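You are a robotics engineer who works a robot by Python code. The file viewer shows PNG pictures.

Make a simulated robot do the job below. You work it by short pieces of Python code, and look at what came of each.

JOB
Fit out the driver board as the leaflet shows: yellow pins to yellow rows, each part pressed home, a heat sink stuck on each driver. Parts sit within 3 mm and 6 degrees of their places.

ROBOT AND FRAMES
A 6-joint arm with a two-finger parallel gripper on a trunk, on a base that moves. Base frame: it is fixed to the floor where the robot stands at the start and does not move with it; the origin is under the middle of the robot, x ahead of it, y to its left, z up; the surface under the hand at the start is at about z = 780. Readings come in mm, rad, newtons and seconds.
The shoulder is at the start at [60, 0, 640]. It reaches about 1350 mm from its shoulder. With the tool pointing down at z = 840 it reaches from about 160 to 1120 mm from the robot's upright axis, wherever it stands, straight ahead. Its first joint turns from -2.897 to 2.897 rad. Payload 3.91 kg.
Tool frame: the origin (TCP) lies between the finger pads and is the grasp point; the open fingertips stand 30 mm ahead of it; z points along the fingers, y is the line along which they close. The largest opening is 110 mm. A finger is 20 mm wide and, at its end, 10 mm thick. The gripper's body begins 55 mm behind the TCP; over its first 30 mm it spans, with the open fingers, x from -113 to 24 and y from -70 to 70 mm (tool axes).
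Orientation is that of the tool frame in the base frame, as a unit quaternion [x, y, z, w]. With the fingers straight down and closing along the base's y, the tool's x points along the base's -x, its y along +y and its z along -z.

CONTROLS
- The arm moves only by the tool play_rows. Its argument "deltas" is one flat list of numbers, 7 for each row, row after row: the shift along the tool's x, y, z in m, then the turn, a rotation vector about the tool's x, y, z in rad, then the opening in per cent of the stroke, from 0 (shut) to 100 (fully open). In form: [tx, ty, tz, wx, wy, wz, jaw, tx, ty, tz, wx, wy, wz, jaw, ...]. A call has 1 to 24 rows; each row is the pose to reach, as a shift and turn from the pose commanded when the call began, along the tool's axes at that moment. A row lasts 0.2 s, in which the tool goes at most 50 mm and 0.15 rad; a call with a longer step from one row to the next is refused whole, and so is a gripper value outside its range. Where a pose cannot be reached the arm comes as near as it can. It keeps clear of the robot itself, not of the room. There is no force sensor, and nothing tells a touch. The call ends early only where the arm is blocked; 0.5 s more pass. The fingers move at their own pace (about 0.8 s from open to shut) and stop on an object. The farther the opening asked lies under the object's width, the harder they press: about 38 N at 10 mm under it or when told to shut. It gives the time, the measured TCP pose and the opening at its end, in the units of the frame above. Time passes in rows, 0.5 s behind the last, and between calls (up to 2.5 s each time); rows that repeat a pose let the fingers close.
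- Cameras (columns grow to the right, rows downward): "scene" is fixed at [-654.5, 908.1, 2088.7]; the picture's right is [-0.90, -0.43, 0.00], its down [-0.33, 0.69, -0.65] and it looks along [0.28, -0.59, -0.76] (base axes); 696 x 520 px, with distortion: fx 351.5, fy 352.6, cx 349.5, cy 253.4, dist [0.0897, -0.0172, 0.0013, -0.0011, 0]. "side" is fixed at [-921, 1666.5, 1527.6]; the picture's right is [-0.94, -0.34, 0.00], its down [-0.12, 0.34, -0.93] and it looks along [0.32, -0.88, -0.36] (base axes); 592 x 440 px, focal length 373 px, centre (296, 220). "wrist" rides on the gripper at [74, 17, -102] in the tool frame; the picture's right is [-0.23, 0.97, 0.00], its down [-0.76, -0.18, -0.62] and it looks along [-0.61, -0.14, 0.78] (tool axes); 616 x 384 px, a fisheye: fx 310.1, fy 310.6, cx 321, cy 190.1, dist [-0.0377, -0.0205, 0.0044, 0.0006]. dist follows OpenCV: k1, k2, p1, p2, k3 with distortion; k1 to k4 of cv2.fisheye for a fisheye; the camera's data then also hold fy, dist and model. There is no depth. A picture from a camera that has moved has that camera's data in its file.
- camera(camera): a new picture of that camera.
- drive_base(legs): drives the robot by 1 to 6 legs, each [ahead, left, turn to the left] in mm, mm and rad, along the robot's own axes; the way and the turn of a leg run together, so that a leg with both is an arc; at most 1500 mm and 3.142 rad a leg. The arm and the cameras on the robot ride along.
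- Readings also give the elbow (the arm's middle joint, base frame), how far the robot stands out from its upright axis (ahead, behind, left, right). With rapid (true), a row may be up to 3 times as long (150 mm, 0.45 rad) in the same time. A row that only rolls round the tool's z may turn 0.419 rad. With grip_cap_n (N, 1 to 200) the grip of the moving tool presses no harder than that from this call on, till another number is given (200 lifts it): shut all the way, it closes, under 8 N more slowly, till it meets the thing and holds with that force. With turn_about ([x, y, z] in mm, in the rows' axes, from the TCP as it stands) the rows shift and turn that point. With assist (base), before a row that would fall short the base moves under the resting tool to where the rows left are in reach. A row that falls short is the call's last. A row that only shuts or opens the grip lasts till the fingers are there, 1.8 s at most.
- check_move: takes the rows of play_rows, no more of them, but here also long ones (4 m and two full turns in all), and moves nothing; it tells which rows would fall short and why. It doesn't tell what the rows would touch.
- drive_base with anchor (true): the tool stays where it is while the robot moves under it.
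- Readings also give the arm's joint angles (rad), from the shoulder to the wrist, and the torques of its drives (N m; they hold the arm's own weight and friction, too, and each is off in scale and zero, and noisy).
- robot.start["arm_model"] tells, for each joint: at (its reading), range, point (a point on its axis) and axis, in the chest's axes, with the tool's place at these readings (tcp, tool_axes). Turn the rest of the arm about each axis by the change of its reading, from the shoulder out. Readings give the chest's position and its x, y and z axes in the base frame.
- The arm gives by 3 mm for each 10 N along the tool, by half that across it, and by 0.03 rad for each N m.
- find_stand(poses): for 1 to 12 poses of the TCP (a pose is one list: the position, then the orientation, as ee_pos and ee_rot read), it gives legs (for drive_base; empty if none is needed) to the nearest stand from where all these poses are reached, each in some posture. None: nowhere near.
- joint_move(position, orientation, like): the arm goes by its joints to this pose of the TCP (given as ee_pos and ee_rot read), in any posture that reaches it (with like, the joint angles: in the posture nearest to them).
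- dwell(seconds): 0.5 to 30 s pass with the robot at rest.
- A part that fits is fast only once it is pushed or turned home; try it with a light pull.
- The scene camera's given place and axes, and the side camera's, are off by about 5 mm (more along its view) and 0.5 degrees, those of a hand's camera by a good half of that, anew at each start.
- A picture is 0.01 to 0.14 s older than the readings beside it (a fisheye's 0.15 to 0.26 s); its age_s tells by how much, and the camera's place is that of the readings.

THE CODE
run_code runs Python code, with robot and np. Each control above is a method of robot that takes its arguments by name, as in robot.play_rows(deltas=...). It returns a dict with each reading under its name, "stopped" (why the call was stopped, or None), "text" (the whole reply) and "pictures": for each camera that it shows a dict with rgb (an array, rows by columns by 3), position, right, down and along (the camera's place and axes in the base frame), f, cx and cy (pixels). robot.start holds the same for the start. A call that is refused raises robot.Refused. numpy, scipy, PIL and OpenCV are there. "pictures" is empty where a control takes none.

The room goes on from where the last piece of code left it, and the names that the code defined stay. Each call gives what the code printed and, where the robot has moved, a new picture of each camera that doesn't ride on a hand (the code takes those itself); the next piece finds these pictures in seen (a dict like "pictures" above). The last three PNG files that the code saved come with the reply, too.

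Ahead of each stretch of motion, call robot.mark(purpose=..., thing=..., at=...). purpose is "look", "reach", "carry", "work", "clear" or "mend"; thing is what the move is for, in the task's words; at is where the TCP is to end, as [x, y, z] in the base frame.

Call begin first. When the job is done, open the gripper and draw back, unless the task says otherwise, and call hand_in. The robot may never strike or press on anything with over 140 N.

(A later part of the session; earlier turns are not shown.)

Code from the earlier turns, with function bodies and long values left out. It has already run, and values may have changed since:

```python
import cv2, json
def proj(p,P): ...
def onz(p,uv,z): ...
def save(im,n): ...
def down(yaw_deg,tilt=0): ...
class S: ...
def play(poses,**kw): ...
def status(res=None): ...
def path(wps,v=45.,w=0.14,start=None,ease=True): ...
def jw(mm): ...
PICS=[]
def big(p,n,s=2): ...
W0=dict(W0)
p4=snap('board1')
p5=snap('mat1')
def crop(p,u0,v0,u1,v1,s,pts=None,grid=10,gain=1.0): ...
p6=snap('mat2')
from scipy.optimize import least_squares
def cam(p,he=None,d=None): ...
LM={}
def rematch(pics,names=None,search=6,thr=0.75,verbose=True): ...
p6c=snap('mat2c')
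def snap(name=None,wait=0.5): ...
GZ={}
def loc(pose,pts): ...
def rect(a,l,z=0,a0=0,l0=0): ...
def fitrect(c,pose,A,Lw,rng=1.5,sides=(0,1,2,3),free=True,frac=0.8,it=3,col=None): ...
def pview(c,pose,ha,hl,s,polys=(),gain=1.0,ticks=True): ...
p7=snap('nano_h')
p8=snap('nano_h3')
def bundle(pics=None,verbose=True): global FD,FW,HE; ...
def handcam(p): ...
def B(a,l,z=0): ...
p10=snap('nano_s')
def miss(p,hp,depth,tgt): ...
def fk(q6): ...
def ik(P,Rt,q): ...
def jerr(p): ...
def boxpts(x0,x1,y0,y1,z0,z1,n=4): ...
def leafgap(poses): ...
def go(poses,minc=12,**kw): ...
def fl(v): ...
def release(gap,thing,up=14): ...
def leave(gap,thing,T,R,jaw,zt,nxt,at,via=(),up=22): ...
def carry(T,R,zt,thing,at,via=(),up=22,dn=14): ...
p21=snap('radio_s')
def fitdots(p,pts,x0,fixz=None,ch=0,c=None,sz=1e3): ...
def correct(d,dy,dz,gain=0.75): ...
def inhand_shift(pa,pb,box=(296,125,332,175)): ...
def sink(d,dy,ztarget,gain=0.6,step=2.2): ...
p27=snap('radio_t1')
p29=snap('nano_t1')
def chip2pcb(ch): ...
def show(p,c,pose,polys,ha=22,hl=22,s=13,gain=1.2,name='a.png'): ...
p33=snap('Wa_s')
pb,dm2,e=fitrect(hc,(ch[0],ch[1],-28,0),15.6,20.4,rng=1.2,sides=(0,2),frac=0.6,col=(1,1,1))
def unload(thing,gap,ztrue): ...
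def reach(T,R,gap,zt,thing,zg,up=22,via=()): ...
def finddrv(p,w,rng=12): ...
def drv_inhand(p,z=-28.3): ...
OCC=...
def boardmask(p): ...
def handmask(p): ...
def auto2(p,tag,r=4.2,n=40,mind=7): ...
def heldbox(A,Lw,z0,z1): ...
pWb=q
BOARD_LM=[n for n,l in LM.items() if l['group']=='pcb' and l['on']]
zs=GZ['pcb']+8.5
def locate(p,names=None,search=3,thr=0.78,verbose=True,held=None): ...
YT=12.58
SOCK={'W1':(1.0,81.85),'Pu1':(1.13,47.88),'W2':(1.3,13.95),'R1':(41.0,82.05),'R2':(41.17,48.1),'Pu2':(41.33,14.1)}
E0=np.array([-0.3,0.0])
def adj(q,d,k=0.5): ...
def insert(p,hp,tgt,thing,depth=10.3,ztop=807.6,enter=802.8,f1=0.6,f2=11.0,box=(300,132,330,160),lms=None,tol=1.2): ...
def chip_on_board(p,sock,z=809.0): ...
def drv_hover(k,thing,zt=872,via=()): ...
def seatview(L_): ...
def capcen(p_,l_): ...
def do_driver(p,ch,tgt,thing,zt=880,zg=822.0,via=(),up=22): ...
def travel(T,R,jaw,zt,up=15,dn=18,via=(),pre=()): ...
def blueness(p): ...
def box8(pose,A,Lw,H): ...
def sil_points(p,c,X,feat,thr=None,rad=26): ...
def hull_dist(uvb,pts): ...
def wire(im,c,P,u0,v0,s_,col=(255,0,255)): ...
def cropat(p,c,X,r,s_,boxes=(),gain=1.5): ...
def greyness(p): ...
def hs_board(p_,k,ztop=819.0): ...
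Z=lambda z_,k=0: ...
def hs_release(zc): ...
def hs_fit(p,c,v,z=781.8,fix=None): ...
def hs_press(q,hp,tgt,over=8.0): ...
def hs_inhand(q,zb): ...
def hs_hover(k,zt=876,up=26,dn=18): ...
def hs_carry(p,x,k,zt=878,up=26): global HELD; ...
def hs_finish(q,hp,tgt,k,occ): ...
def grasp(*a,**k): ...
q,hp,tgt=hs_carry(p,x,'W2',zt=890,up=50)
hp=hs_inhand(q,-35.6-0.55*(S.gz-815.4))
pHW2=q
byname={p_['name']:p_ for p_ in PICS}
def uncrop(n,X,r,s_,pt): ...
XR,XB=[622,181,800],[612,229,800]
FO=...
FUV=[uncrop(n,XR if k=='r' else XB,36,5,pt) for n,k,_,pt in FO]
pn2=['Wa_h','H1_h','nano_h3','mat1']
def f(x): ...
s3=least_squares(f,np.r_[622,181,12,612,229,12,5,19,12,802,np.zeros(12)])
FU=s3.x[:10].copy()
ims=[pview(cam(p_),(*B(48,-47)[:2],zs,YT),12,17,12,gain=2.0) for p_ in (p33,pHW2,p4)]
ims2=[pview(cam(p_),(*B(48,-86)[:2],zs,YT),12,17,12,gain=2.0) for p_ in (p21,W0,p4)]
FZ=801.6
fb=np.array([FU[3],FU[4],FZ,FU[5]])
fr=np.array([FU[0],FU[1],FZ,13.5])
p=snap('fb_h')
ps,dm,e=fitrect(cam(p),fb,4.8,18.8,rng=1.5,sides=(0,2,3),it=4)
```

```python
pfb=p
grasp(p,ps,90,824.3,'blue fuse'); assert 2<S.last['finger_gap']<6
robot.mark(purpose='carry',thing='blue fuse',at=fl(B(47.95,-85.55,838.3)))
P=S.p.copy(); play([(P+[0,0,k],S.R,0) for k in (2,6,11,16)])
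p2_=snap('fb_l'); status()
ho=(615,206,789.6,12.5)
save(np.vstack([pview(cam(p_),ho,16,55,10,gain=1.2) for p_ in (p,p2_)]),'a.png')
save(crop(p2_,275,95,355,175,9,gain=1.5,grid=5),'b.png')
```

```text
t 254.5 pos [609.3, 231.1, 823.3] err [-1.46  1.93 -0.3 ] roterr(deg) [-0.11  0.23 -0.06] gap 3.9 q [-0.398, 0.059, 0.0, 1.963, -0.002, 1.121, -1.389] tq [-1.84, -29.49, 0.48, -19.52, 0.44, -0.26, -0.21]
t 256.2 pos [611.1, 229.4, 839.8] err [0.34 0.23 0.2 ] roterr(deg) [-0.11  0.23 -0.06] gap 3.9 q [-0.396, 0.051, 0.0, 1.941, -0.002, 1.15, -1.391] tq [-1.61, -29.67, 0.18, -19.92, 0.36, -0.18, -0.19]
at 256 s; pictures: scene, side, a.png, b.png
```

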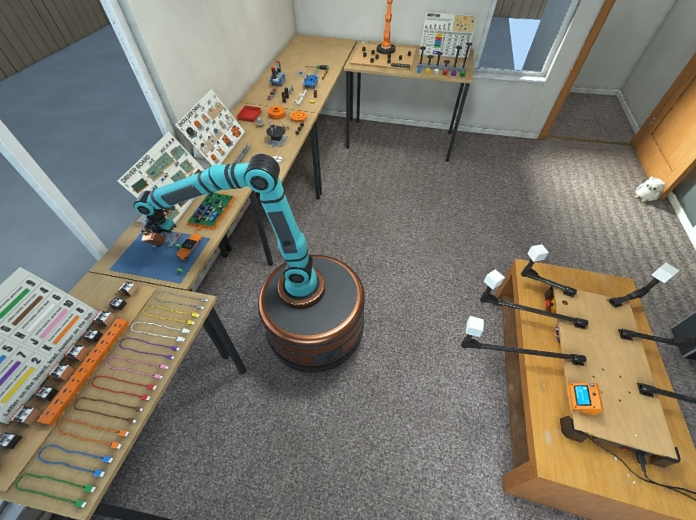

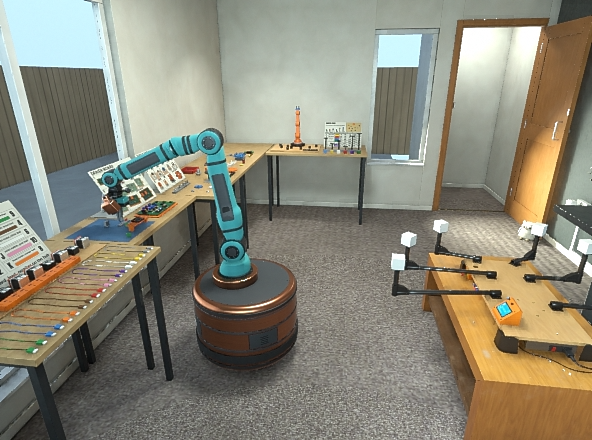

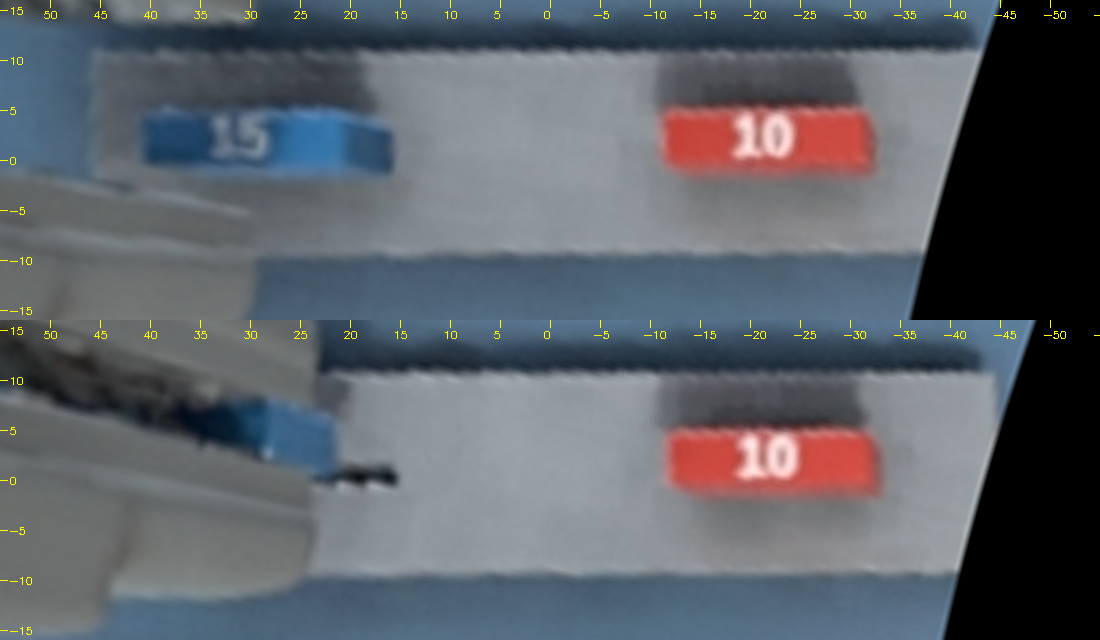

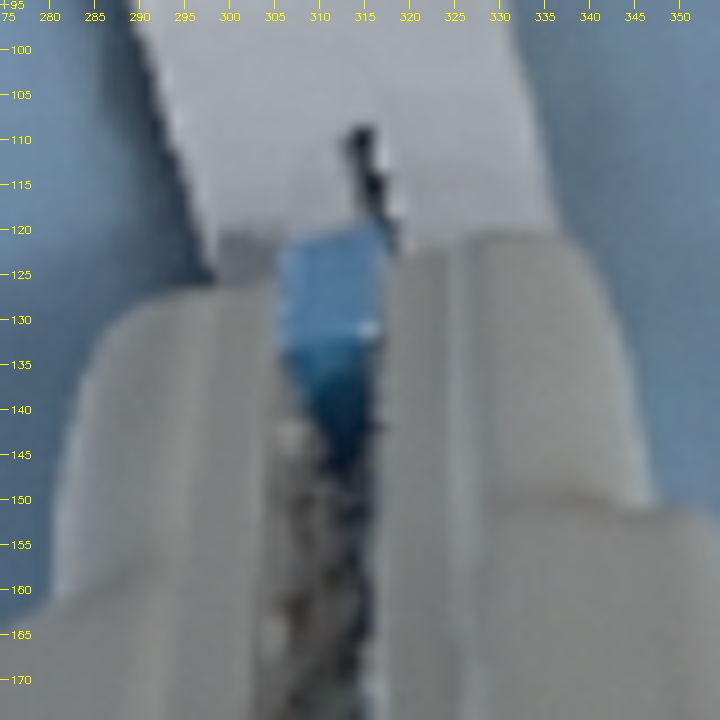

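```python
hc=handcam(p2_); zt_=-22.2
e1=onz(hc,[(311.2,132.3)],zt_)[0]; e0=onz(hc,[(311,120.6)],zt_-12)[0]; print(e1,e0)
hp=((e1[0]+e0[0])/2+9.45,0.0,zt_,0.0); print(hp)
HELD=heldbox(22,6,-21,-42)
tgt=(47.95,-85.55,YT+90)
T=B(tgt[0],tgt[1]-hp[0],848.0)+[0.4,0,0]
carry(T,down(YT+90),882,'blue fuse',np.r_[T[:2],837.8],up=12,dn=16)
q=snap('fb_s'); status(); locate(q); miss(q,hp,18.5,tgt)
pose=(*B(*tgt[:2])[:2],zs,YT)
save(np.hstack([pview(cam(q),pose,12,20,16,[loc(pose,rect(1.2,5.8,0,0,dl)) for dl in(-4.7,4.7)],gain=1.8),cv2.resize(q['rgb'][0:240,150:490],(544,384),interpolation=cv2.INTER_CUBIC)]),'a.png')
```

```text
[ -9.83   0.11 -22.2 ] [ -9.8  -0.3 -34.2]
(np.float64(-0.3642803121803908), 0.0, -22.2, 0.0)
t 260.2 pos [661.7, -123.9, 847.7] err [-3.7  -0.88 -0.3 ] roterr(deg) [-0.02  0.16 -0.08] gap 3.9 q [0.201, 0.073, 0.0, 1.901, 0.0, 1.166, -1.988] tq [-1.55, -31.36, 0.49, -20.14, 0.31, -0.1, -0.13]
locate fb_s 40 rms 0.17 [('a27', [-0.1, -0.5]), ('a29', [-0.2, -0.6]), ('c13', [0.4, 0.7])] d [0.36 0.36 0.24] true-cmd [-3.86  0.97 -0.28] [-0.03  0.17 -0.14]
miss (board a,l) [ 3.3  -1.69] yaw 0.14 pin z 807.02 tilt [-0.03  0.17]
at 260 s; pictures: scene, side, a.png
```

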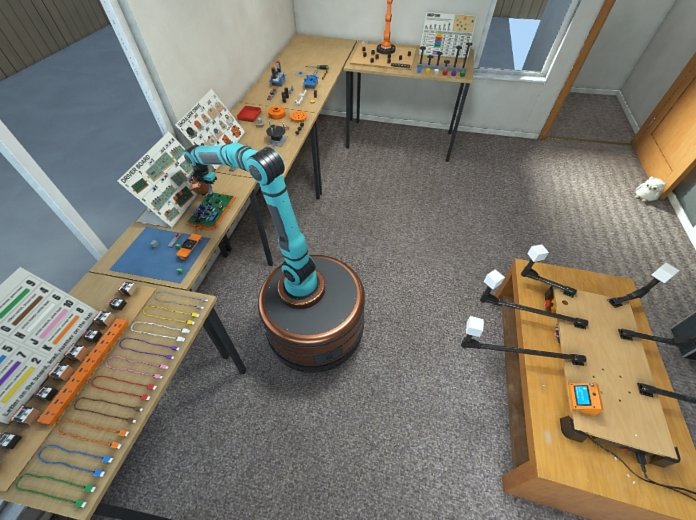

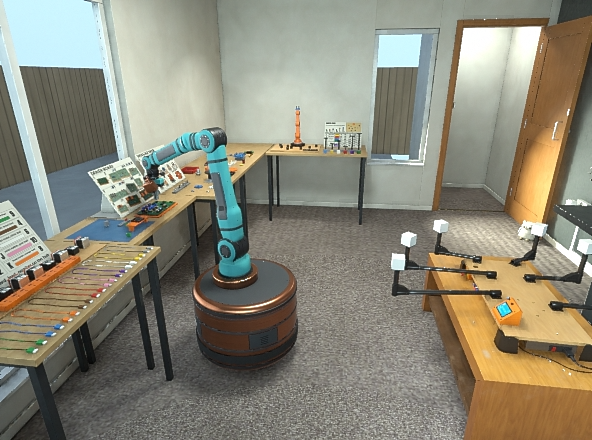

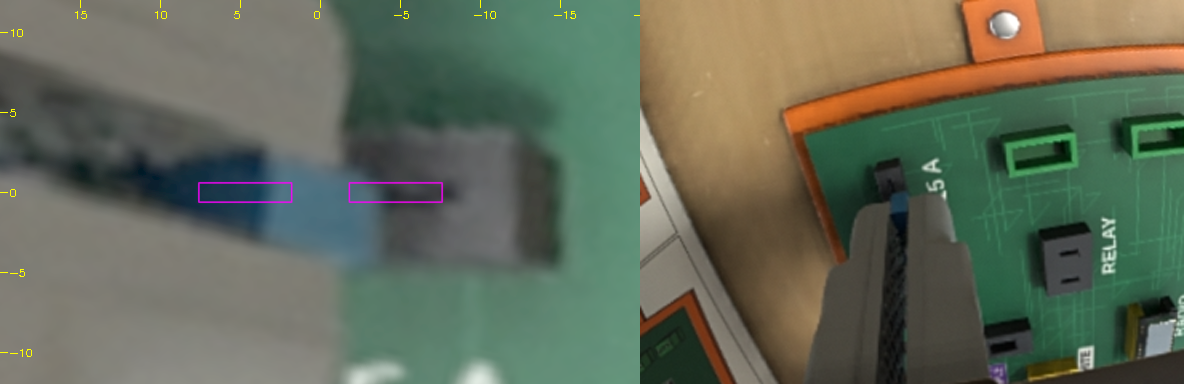

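```python
pF=q
for n in ('a27',): LM[n]['on']=False; BOARD_LM.remove(n)
new=auto2(pF,'e',n=25); print(len(new))
rematch([p21,p27,p33,pHW2],new,search=2,thr=0.8,verbose=False)
for n,l in LM.items():
    if not l['on'] and l['group']=='pcb': l['obs']={}
USE=[W0,p5,p6,p6c,p7,p8,p10,p21,p27,p29,p33,pWb,pF]
p4d=p4['d'].copy(); bundle(); zs=GZ['pcb']+8.5
BOARD_LM=[n for n,l in LM.items() if l['group']=='pcb' and l['on'] and (l['ref'] is not p4 or sum(id(p_) in l['obs'] for p_ in USE)>=1)]
locate(pHW2)
def views(a,l,z,pics,ha,hl,s,gain=2.0): return np.hstack([pview(cam(p_),(*B(a,l)[:2],z,YT),ha,hl,s,gain=gain) for p_ in pics])
save(np.vstack([views(-5.5,-50,zs,(pF,p21,p27),15,19,12),views(1,-94.5,zs,(pF,p21,p4),16,19,12),views(-41,-95,zs,(pF,p21,p4),16,19,12)]),'a.png')
```

```text
25
cost 71.4 HE [-4.16  0.74  5.46] [-0.13  0.1  -0.37] +- [0.35 0.27 0.48] FD [0.76] [9.68] {'mat': (780.66, 1.93), 'pcb': (795.04, 0.57)}
  start [ 0.07  0.18 -0.1 ] [ 0.05 -0.02 -0.08] 12 rms 0.10 []
  mat1 [0.39 2.15 0.09] [ 0.07 -0.04 -0.02] 11 rms 0.07 []
  mat2 [-0.56  0.59 -0.46] [ 0.01  0.04 -0.03] 5 rms 0.02 []
  mat2c [-0.03  0.02  0.02] [ 0. -0.  0.] 4 rms 0.02 []
  nano_h [-0.33 -0.1  -0.02] [ 0.02  0.   -0.  ] 4 rms 0.03 []
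  nano_h3 [ 0.17  0.   -0.04] [-0.   -0.01 -0.  ] 2 rms 0.01 []
  nano_s [ 0.29 -0.33  0.35] [-0.05  0.02  0.03] 50 rms 0.09 []
  radio_s [-0.44 -0.1  -0.65] [0.03 0.04 0.01] 74 rms 0.09 [('e19', [0.3, 0.6])]
  radio_t1 [0.24 0.13 0.72] [-0.   -0.09  0.08] 72 rms 0.09 []
  nano_t1 [ 0.49  0.78 -0.45] [-0.01 -0.03  0.02] 46 rms 0.10 []
  Wa_s [-0.63 -0.78 -0.21] [-0.02  0.01 -0.06] 51 rms 0.12 []
  white driver_s [-0.11 -0.24  0.29] [ 0.   -0.01 -0.  ] 17 rms 0.05 []
  fb_s [0.35 0.25 0.17] [ 0.01  0.05 -0.01] 64 rms 0.11 []
locate hs_W2_s 51 rms 0.13 [('a36', [0.6, 0.1])] d [-0.26 -0.88 -0.55] true-cmd [ 0.11 -0.69 -0.32] [ 0.17  0.08 -0.1 ]
at 260 s; pictures: a.png
```

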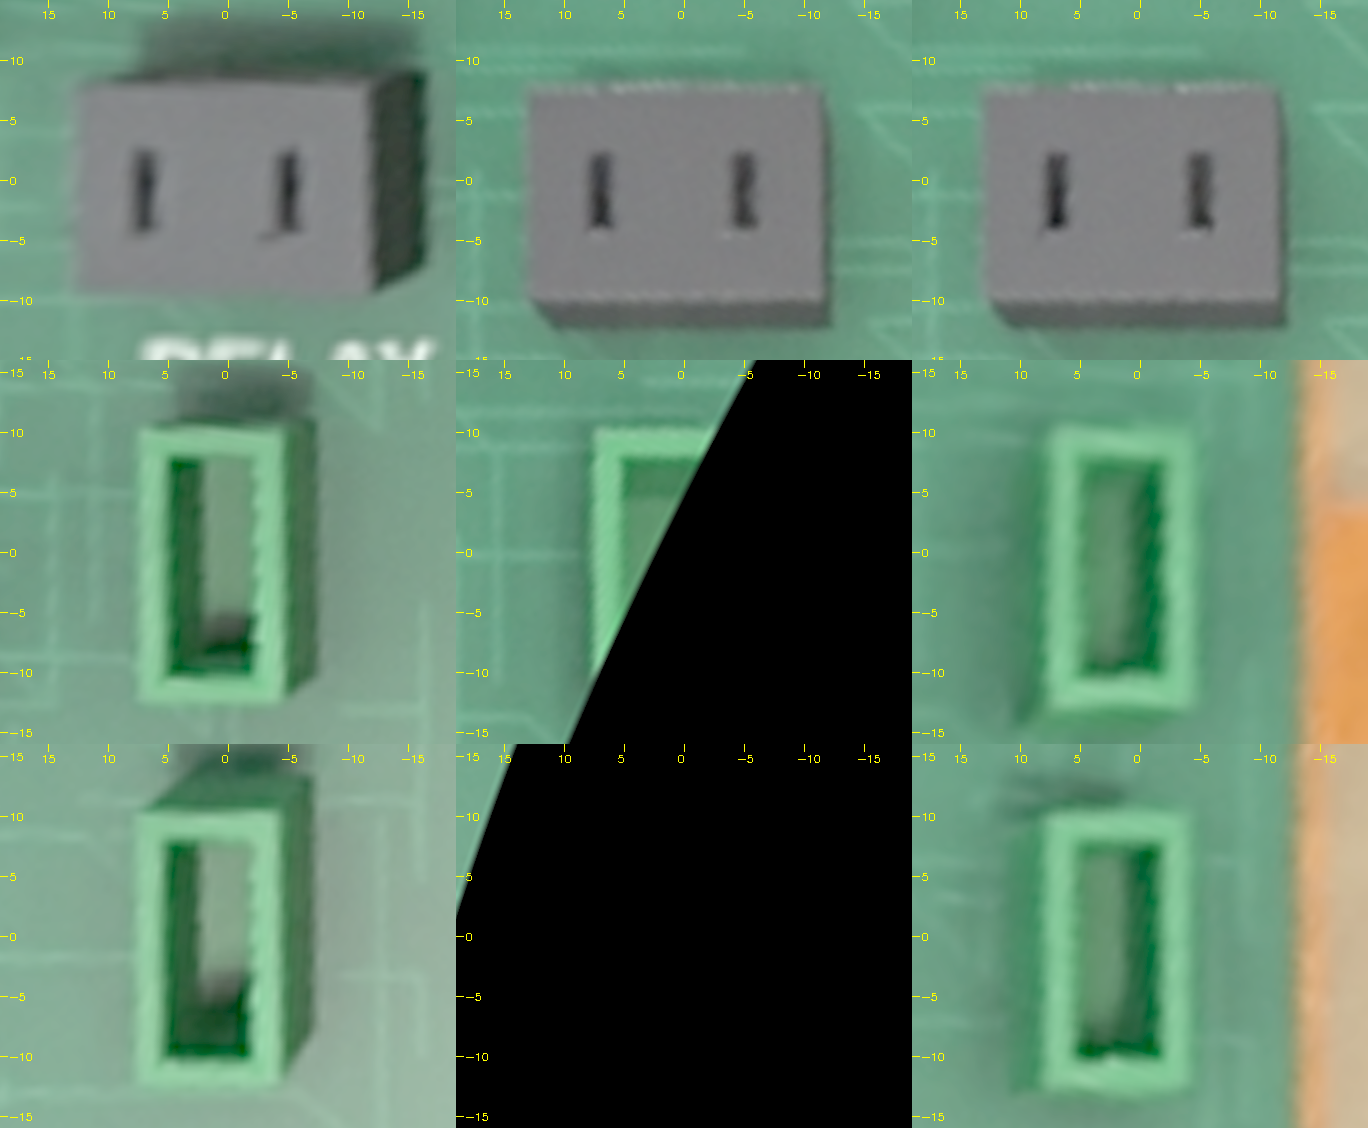

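```python
SOCK.update(relay=(-6.4,-49.05),pl1=(0.0,-93.15),pl2=(-41.95,-93.25))
r1=views(48,-86.5,zs,(pF,p21,p27),9,16,14); r2=views(48,-46.7,zs,(p33,pHW2,p21),9,16,14)
r3=views(21,-16,zs,(p33,p21,pF),14,16,14); r4=views(21,111,zs,(p4,p10,p29),14,16,14)
save(np.vstack([r1,r2,r3,r4]),'a.png')
```

```text
at 260 s; pictures: a.png
```

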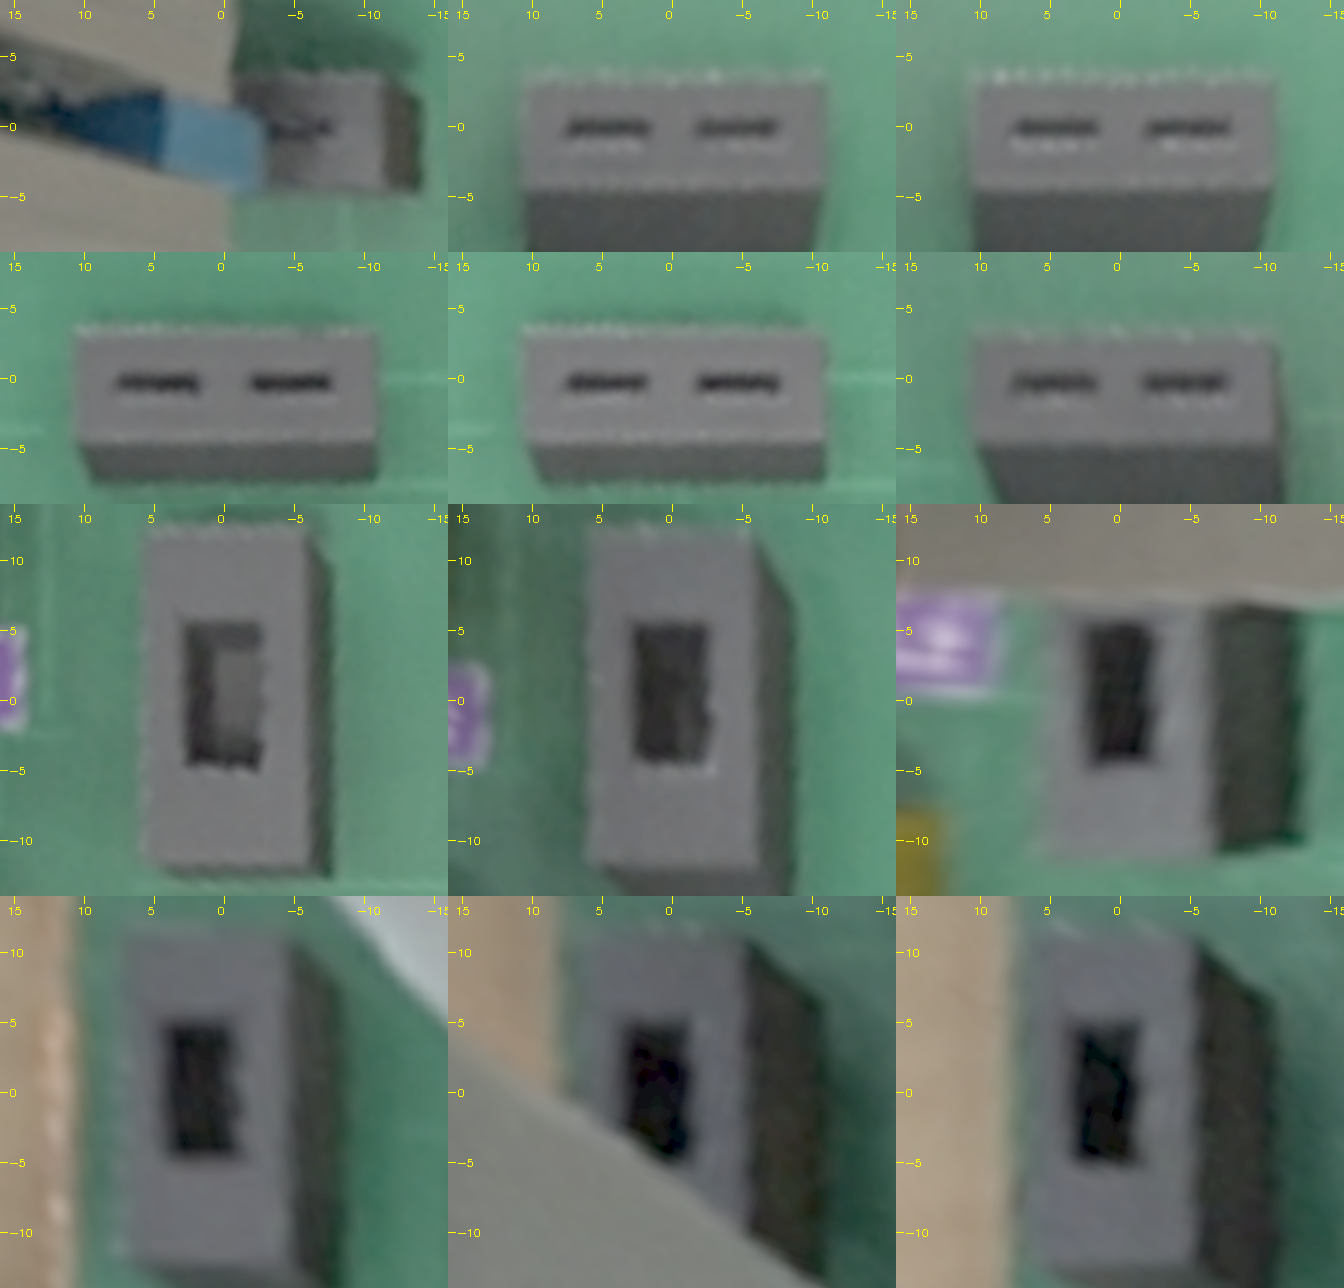

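```python
import inspect
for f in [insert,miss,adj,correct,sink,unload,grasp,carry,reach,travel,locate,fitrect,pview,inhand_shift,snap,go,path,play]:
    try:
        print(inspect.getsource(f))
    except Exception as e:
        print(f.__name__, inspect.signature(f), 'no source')
tgt=(47.95,-86.5,YT+90)
print(miss(pF,hp,18.5,tgt))
print(S.p,S.jaw)
big(pF,'a.png')
```

```text
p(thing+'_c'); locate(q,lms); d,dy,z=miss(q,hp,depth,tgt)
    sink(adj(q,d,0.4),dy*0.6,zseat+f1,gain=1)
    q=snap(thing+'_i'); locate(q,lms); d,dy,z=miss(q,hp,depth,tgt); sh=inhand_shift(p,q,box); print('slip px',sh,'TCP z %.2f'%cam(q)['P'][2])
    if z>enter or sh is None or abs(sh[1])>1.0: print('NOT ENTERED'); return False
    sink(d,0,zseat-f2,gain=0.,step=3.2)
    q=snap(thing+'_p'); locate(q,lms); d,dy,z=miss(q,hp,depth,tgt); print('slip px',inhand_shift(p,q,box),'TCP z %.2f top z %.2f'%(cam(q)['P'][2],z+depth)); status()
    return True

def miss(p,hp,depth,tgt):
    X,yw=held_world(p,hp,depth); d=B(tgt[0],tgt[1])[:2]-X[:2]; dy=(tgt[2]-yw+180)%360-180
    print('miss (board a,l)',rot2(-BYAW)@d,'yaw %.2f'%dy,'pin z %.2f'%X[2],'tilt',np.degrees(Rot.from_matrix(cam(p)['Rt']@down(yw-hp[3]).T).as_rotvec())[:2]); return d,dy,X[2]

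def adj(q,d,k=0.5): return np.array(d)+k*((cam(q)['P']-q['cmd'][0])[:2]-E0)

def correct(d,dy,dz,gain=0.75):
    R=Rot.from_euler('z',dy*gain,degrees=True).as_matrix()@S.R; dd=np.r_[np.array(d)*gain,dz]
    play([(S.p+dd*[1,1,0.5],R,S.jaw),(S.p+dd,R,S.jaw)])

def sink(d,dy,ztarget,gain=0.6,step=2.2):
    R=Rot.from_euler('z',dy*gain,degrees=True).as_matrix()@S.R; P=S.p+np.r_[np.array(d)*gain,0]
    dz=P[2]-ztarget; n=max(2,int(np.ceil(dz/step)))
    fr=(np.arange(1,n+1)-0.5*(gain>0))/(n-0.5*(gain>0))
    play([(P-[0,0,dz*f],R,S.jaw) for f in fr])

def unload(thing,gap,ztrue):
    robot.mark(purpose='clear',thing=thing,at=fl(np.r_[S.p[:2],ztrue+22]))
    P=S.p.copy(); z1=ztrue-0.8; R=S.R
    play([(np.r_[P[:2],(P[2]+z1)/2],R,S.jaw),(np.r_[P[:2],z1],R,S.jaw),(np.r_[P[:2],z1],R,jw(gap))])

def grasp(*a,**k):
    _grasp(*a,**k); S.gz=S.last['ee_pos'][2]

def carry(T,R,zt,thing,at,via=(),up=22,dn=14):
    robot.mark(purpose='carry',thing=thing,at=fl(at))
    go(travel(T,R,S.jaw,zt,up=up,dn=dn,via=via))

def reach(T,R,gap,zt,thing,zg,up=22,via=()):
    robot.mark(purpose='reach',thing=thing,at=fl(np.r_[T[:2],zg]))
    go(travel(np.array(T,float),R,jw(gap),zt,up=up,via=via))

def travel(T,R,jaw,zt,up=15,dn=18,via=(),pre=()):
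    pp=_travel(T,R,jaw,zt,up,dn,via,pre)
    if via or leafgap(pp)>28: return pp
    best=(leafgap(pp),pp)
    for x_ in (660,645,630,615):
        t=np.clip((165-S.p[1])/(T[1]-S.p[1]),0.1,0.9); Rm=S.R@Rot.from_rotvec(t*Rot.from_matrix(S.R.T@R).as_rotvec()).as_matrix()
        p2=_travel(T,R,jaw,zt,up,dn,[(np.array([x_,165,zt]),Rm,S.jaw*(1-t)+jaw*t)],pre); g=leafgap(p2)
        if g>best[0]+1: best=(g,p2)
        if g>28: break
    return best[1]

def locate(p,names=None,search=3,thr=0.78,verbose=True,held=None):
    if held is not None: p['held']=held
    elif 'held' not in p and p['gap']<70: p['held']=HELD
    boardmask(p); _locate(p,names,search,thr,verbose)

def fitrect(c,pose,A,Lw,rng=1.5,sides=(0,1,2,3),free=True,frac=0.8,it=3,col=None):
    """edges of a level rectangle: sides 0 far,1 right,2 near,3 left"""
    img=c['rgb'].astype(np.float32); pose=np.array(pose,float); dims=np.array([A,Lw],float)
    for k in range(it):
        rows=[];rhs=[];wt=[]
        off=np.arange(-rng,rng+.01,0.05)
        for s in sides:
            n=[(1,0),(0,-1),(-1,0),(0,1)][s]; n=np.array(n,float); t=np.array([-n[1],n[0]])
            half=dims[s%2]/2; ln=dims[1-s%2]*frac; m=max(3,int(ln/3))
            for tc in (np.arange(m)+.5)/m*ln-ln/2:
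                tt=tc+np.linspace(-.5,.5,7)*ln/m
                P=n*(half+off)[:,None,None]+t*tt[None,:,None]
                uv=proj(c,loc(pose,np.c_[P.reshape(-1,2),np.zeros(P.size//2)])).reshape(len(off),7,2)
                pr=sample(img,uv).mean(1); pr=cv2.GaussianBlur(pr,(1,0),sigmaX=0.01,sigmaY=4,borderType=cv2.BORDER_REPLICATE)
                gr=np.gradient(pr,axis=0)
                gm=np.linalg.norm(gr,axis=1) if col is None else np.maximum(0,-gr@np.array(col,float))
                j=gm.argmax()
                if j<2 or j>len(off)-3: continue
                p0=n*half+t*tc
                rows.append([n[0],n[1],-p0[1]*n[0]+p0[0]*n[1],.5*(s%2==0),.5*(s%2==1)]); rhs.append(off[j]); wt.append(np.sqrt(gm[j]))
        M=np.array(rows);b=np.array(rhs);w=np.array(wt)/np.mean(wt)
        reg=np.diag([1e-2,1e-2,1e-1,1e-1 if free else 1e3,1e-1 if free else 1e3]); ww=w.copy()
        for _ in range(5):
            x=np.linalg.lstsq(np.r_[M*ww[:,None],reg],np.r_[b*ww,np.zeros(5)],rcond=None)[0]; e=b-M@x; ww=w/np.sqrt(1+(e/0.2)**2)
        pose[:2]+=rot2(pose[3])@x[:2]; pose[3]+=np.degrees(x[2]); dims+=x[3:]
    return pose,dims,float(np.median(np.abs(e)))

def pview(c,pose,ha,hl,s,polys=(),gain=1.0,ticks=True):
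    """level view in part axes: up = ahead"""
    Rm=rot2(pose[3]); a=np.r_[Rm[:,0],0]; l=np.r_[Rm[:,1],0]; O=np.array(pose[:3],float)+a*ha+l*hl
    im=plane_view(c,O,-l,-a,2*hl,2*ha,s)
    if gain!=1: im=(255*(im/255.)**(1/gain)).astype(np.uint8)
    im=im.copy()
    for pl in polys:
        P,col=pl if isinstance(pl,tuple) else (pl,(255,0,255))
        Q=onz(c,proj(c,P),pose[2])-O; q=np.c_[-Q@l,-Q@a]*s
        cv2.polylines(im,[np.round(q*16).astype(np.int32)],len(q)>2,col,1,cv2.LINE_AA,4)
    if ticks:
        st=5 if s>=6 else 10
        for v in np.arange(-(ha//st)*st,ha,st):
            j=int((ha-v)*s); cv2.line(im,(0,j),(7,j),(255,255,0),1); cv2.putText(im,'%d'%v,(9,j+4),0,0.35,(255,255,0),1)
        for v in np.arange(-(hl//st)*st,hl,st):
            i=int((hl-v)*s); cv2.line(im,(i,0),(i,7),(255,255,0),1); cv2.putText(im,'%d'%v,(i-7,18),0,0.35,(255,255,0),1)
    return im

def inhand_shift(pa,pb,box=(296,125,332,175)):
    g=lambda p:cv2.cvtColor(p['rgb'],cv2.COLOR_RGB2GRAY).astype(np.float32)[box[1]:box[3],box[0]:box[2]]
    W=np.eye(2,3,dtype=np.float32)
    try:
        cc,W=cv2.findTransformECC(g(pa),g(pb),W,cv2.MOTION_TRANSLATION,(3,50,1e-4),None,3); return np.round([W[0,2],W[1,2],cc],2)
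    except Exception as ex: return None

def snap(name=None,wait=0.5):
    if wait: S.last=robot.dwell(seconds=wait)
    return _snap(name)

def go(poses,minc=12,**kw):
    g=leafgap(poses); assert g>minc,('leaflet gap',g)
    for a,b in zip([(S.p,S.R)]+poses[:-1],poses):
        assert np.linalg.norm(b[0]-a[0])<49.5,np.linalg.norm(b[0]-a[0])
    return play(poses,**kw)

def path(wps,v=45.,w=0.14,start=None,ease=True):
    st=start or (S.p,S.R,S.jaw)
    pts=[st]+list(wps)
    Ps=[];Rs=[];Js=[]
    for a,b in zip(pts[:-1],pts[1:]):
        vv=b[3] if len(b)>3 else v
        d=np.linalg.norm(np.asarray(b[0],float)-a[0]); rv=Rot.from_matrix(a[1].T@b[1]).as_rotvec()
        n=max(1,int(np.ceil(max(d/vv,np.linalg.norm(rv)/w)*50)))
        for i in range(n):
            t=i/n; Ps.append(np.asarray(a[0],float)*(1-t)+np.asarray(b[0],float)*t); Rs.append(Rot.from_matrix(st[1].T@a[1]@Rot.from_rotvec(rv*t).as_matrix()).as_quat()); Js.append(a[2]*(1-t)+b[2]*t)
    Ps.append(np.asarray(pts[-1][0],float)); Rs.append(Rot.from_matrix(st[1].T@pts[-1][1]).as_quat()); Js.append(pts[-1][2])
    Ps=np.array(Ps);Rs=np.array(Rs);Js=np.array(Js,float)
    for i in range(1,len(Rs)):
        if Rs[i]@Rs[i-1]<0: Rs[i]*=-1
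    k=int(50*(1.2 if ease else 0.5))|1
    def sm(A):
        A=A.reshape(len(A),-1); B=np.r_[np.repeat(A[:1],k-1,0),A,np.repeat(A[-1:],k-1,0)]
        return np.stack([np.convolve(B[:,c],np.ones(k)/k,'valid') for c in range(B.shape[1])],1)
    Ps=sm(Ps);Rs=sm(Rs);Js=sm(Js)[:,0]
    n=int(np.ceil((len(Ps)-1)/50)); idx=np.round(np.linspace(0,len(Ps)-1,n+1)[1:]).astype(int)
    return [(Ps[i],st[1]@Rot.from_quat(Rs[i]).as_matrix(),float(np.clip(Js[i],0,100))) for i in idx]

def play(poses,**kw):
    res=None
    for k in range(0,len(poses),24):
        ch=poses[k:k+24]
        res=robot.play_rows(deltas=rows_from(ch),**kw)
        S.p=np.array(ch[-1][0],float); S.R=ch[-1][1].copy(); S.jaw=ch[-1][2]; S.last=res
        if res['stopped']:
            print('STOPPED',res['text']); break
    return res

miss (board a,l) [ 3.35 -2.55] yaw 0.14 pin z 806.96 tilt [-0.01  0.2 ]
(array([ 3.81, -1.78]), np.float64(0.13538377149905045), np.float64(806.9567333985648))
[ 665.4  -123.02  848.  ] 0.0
at 260 s; pictures: a.png
```

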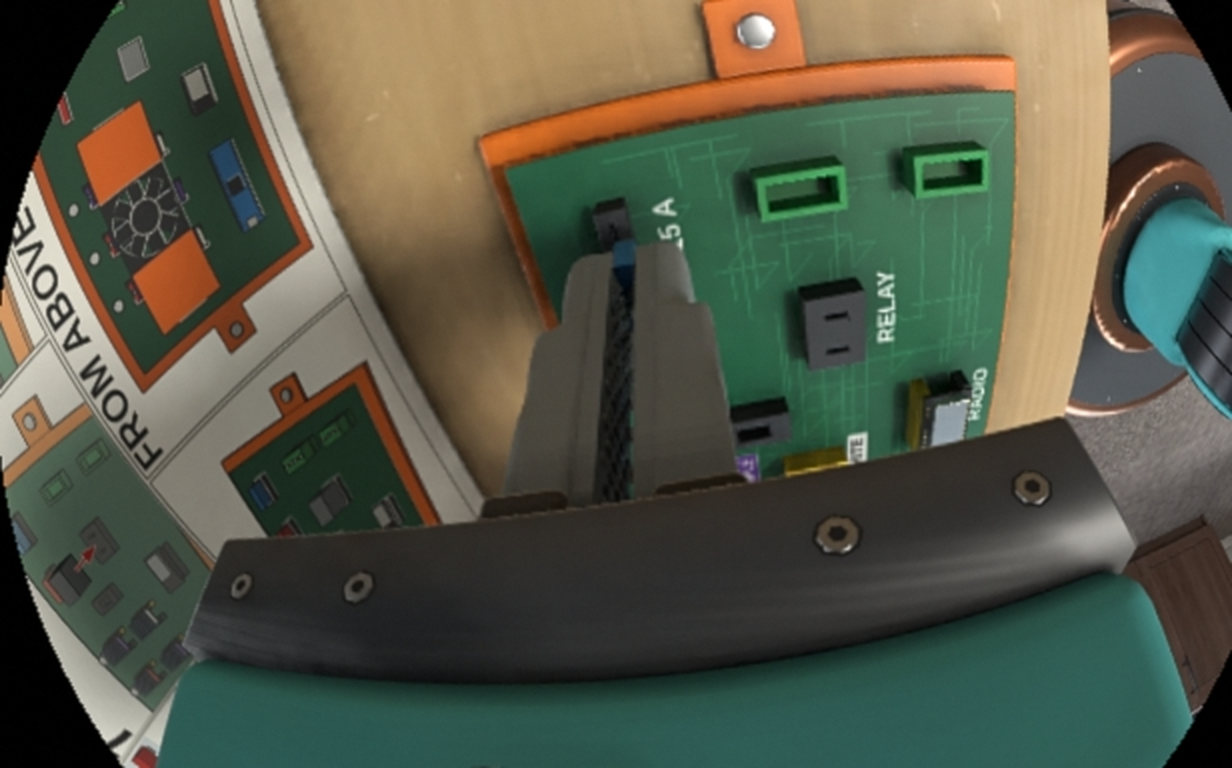

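```python
c=cam(pF)
save(cropat(pF,c,B(47.95,-86.5,806),40,10,[box8(np.r_[B(47.95,-86.5,803.3),YT],8,22,8)]) if False else cv2.resize(pF['rgb'][85:165,275:355],None,fx=10,fy=10,interpolation=cv2.INTER_CUBIC),'a.png')
print(OCC, E0)
```

```text
{'nano': [-44, 66.75, 20.4, 62.5, 16], 'radio': [-43.45, -5.2, 20.4, 31.5, 15.5], 'bl': [21, 110.5, 25, 13.5, 10], 'br': [22, -16.5, 25, 13, 10], 'f10': [48, -47, 9, 23, 10], 'f15': [48, -86, 9, 23, 10], 'relay': [-5.5, -50, 20, 26, 10], 'pl1': [1, -94.5, 25, 13, 10], 'pl2': [-41, -95, 25, 13, 10], 'dn0': [1.1, 81.7, 23.2, 18, 26], 'df0': [41, 81.7, 23.2, 18, 26], 'cap0': [63.3, 82.1, 9, 9, 10], 'dn1': [1.1, 47.8, 23.2, 18, 26], 'df1': [41, 47.8, 23.2, 18, 26], 'cap1': [63.3, 48.2, 9, 9, 10], 'dn2': [1.1, 13.9, 23.2, 18, 26], 'df2': [41, 13.9, 23.2, 18, 26], 'cap2': [63.3, 14.3, 9, 9, 10]} [-0.3  0. ]
at 260 s; pictures: a.png
```

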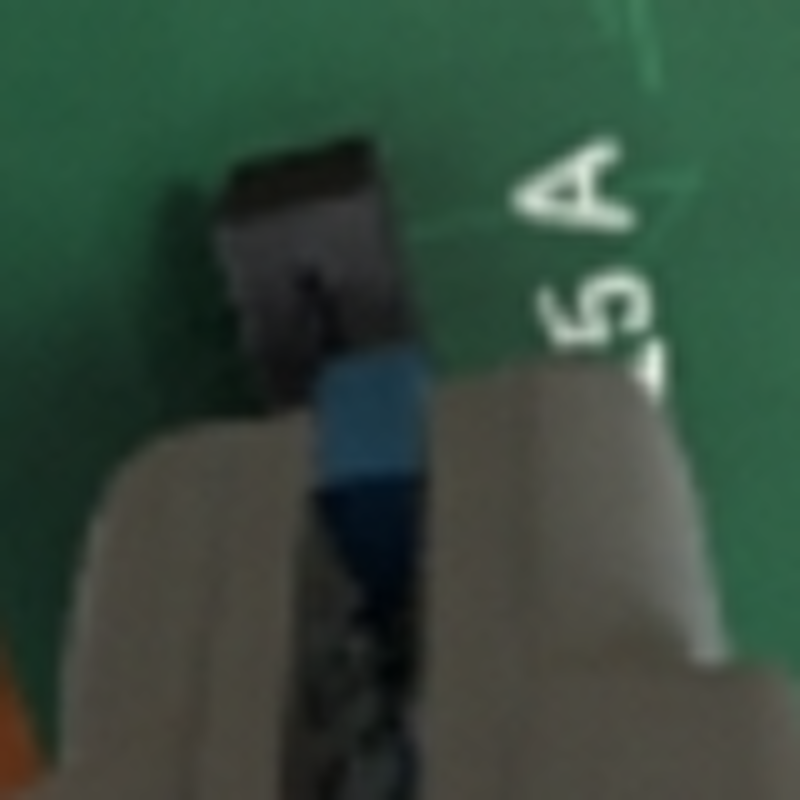

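```python
ok=insert(pF,hp,tgt,'blue fuse',depth=18.5,ztop=815.4,enter=802.5,box=(303,116,320,138),tol=0.9)
print(ok,S.p)
q=PICS[-1]
save(np.hstack([crop(x,275,85,355,165,6) for x in PICS[-3:]]),'a.png')
```

```text
miss (board a,l) [ 3.35 -2.55] yaw 0.14 pin z 806.96 tilt [-0.01  0.2 ]
locate blue fuse_c 52 rms 0.22 [('c13', [0.5, 0.6]), ('e7', [0.1, -0.7]), ('e9', [0.0, -0.6]), ('e18', [-0.1, 0.6]), ('e21', [0.2, 1.2])] d [ 0.56 -0.43 -0.25] true-cmd [-2.49  0.75  0.73] [ 0.01  0.1  -0.23]
miss (board a,l) [ 0.25 -0.4 ] yaw 0.14 pin z 805.90 tilt [0.01 0.1 ]
locate blue fuse_i 54 rms 0.22 [('e7', [0.0, -0.7]), ('e8', [-1.1, 0.3]), ('e9', [0.0, -0.7]), ('e18', [-0.5, 0.6]), ('e21', [0.0, -0.5]), ('e22', [-0.6, -0.0])] d [ 0.46 -0.41 -0.16] true-cmd [-1.66  0.37  4.4 ] [-0.01  0.36 -0.29]
miss (board a,l) [0.25 0.05] yaw 0.11 pin z 801.90 tilt [-0.01  0.36]
slip px [-0.22  0.26  0.93] TCP z 842.60
locate blue fuse_p 51 rms 0.22 [('c5', [-1.2, 0.3]), ('c13', [0.4, 0.6]), ('e17', [-0.3, -0.8]), ('e18', [-0.1, 0.7])] d [-0.69 -0.48 -0.26] true-cmd [-1.52  0.09 11.34] [-0.12  0.35 -0.31]
miss (board a,l) [0.18 0.42] yaw 0.13 pin z 797.24 tilt [-0.12  0.35]
slip px [-0.14  0.43  0.94] TCP z 837.94 top z 815.74
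t 264.5 pos [666.1, -123.7, 838.6] err [-0.78  0.7  12.  ] roterr(deg) [-0.18  0.14 -0.26] gap 3.9 q [0.202, 0.091, 0.0, 1.902, -0.003, 1.152, -1.99] tq [-2.26, -11.46, 0.5, -6.84, 0.54, -1.49, -0.16]
True [ 666.88 -124.4   826.6 ]
at 265 s; pictures: scene, side, a.png
```

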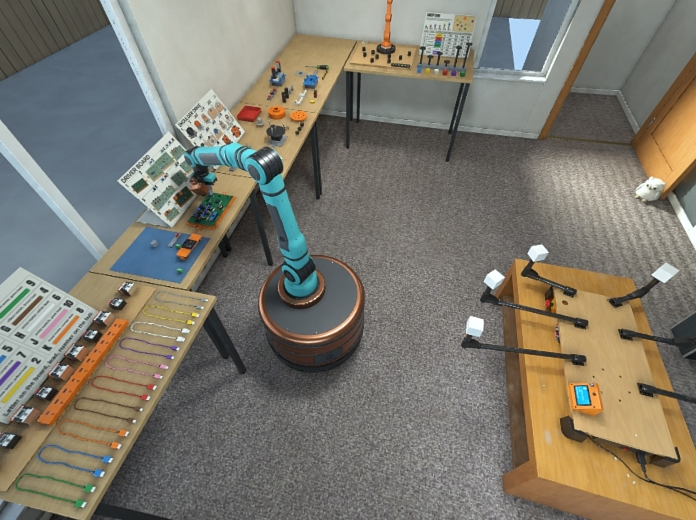

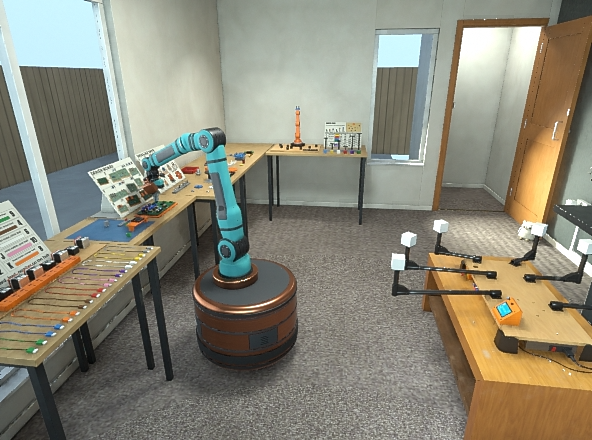

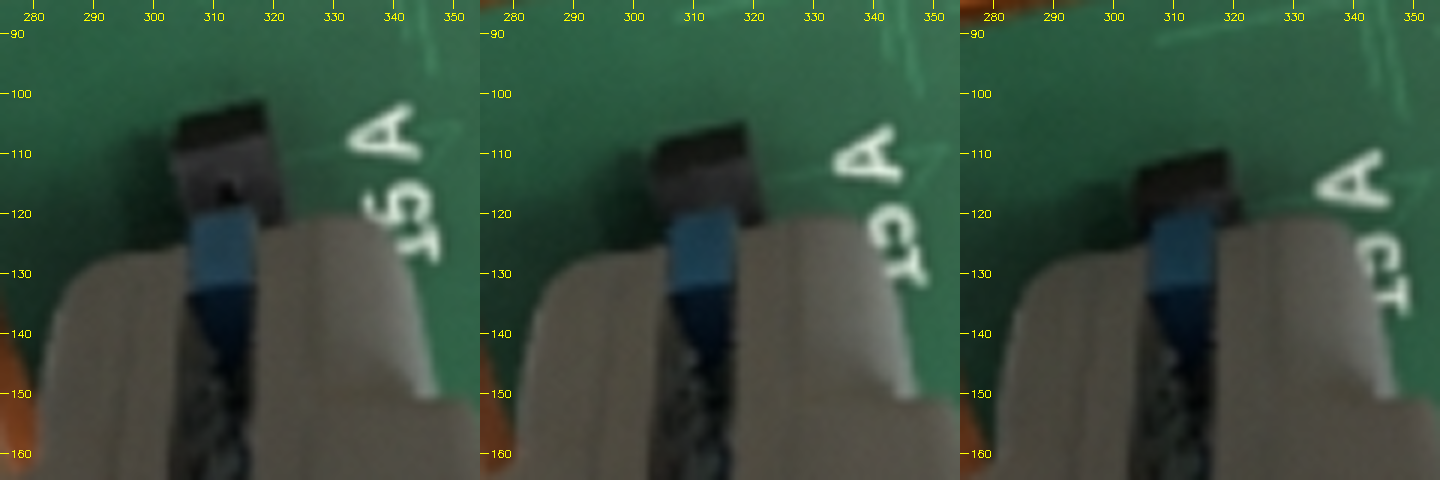

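```python
OCC['f15'][4]=21
print(fr)
unload('blue fuse',14,837.9)
reach([fr[0],fr[1],843],down(fr[3]+90),14,866,'red fuse',824.3,up=20)
p=snap('fr_h'); status()
big(p,'a.png')
```

```text
[621.14 183.28 801.6   13.5 ]
t 269.4 pos [622.1, 184.2, 843.0] err [0.96 0.92 0.  ] roterr(deg) [-0.07 -0.09 -0.1 ] gap 13.8 q [-0.318, 0.04, 0.0, 1.95, -0.003, 1.15, -1.485] tq [-1.61, -29.22, 0.58, -19.94, 0.38, -0.1, -0.18]
at 269 s; pictures: scene, side, a.png
```

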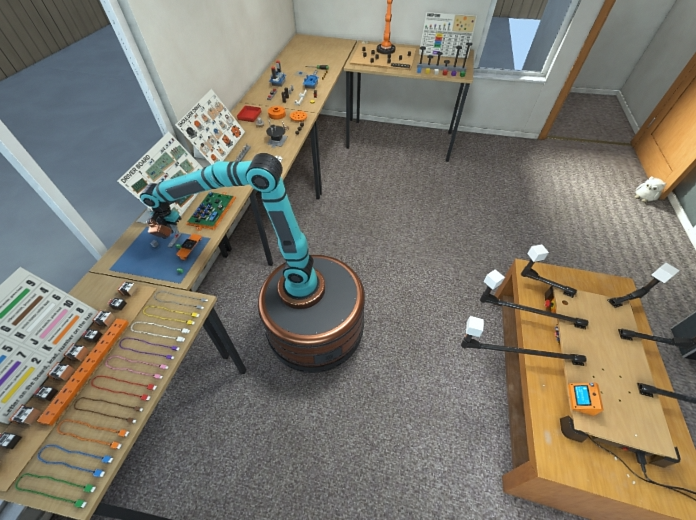

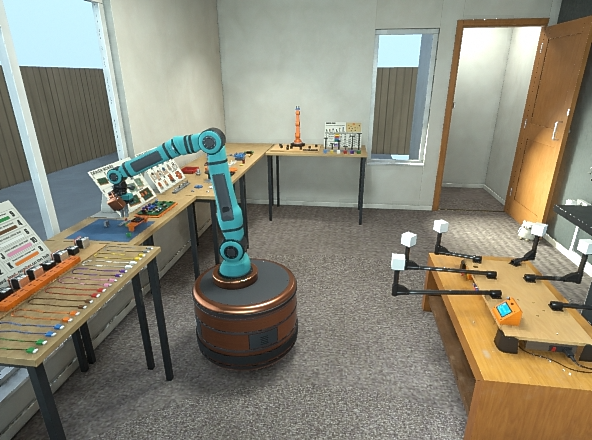

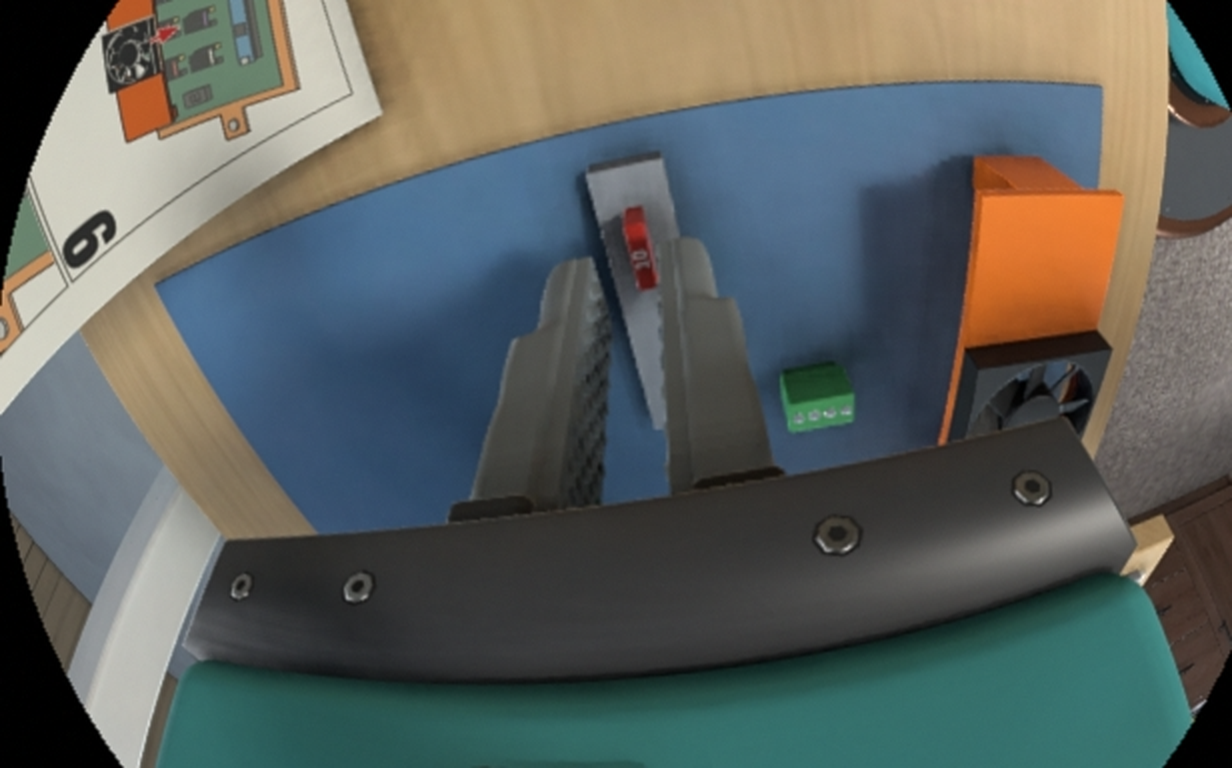

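```python
c=cam(p); print(c['P'], c['P']-S.p)
byname={x['name']:x for x in PICS}
r1=fitrect(c,fr,4.5,19,rng=1.8,col=(1,-0.7,-0.7),it=4); print(r1)
r2=fitrect(c,fr,4.5,19,rng=1.8,it=4); print(r2)
save(np.hstack([pview(c,r1[0],14,18,20,[rect(r1[0],*r1[1])],gain=1.3),]),'a.png')
pb=byname['fb_h']; print(cam(pb)['P'], [n for n in byname if n.startswith('fb')], fb)
```

```text
[622.56 184.6  843.36] [1.42 1.33 0.36]
(array([620.72, 182.93, 801.6 ,  12.67]), array([ 4.83, 18.64]), 0.07335165687484188)
(array([621.16, 182.97, 801.6 ,  12.22]), array([ 5.03, 18.67]), 0.06671656759536745)
Traceback (most recent call last):
  File "code114", line 5, in <module>
    save(np.hstack([pview(c,r1[0],14,18,20,[rect(r1[0],*r1[1])],gain=1.3),]),'a.png')
                                            ~~~~^^^^^^^^^^^^^^
  File "code23", line 6, in rect
    def rect(a,l,z=0,a0=0,l0=0): return np.array([[a0+a/2,l0+l/2,z],[a0+a/2,l0-l/2,z],[a0-a/2,l0-l/2,z],[a0-a/2,l0+l/2,z]])
                                        ~~~~~~~~^^^^^^^^^^^^^^^^^^^^^^^^^^^^^^^^^^^^^^^^^^^^^^^^^^^^^^^^^^^^^^^^^^^^^^^^^^^
ValueError: setting an array element with a sequence. The requested array has an inhomogeneous shape after 2 dimensions. The detected shape was (4, 3) + inhomogeneous part.
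at 269 s; pictures: none, as the robot has not moved
```

```python
save(np.hstack([pview(c,r[0],14,18,18,[loc(r[0],rect(*r[1]))],gain=1.3) for r in (r1,r2)]),'a.png')
pb=byname['fb_h']; print(cam(pb)['P'], [n for n in byname if n.startswith('fb')], fb)
```

```text
[610.02 232.52 846.27] ['fb_h', 'fb_l', 'fb_s'] [610.63 230.29 801.6   12.35]
at 269 s; pictures: a.png
```

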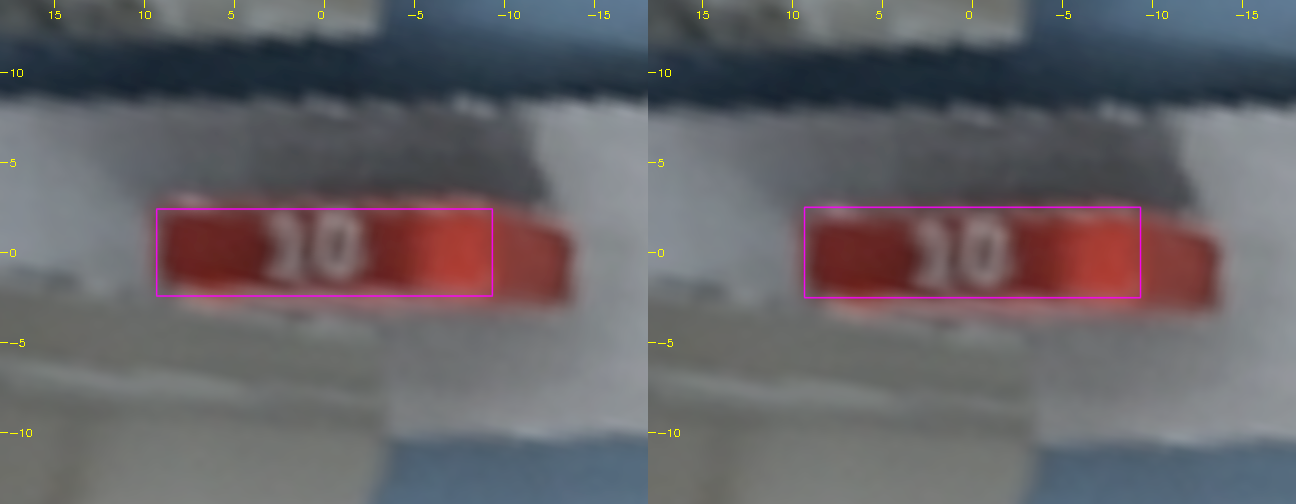

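```python
fr=np.array([620.95,183.0,801.6,12.4])
grasp(p,fr,90,824.3,'red fuse')
pg=snap('fr_g',wait=0)
print(cam(pg)['P'])
save(np.hstack([crop(x,285,100,345,160,9) for x in (byname['fb_l'],pF,pg)]),'a.png')
```

```text
t 270.8 pos [620.7, 182.2, 823.5] err [ 0.46 -0.14 -0.1 ] roterr(deg) [-0.23 -0.11 -0.31] gap 3.7 q [-0.316, 0.045, 0.0, 1.979, -0.003, 1.114, -1.466] tq [-2.55, -30.61, 0.59, -18.03, 0.39, 0.66, -0.19]
[619.58 182.24 823.69]
at 271 s; pictures: scene, side, a.png
```

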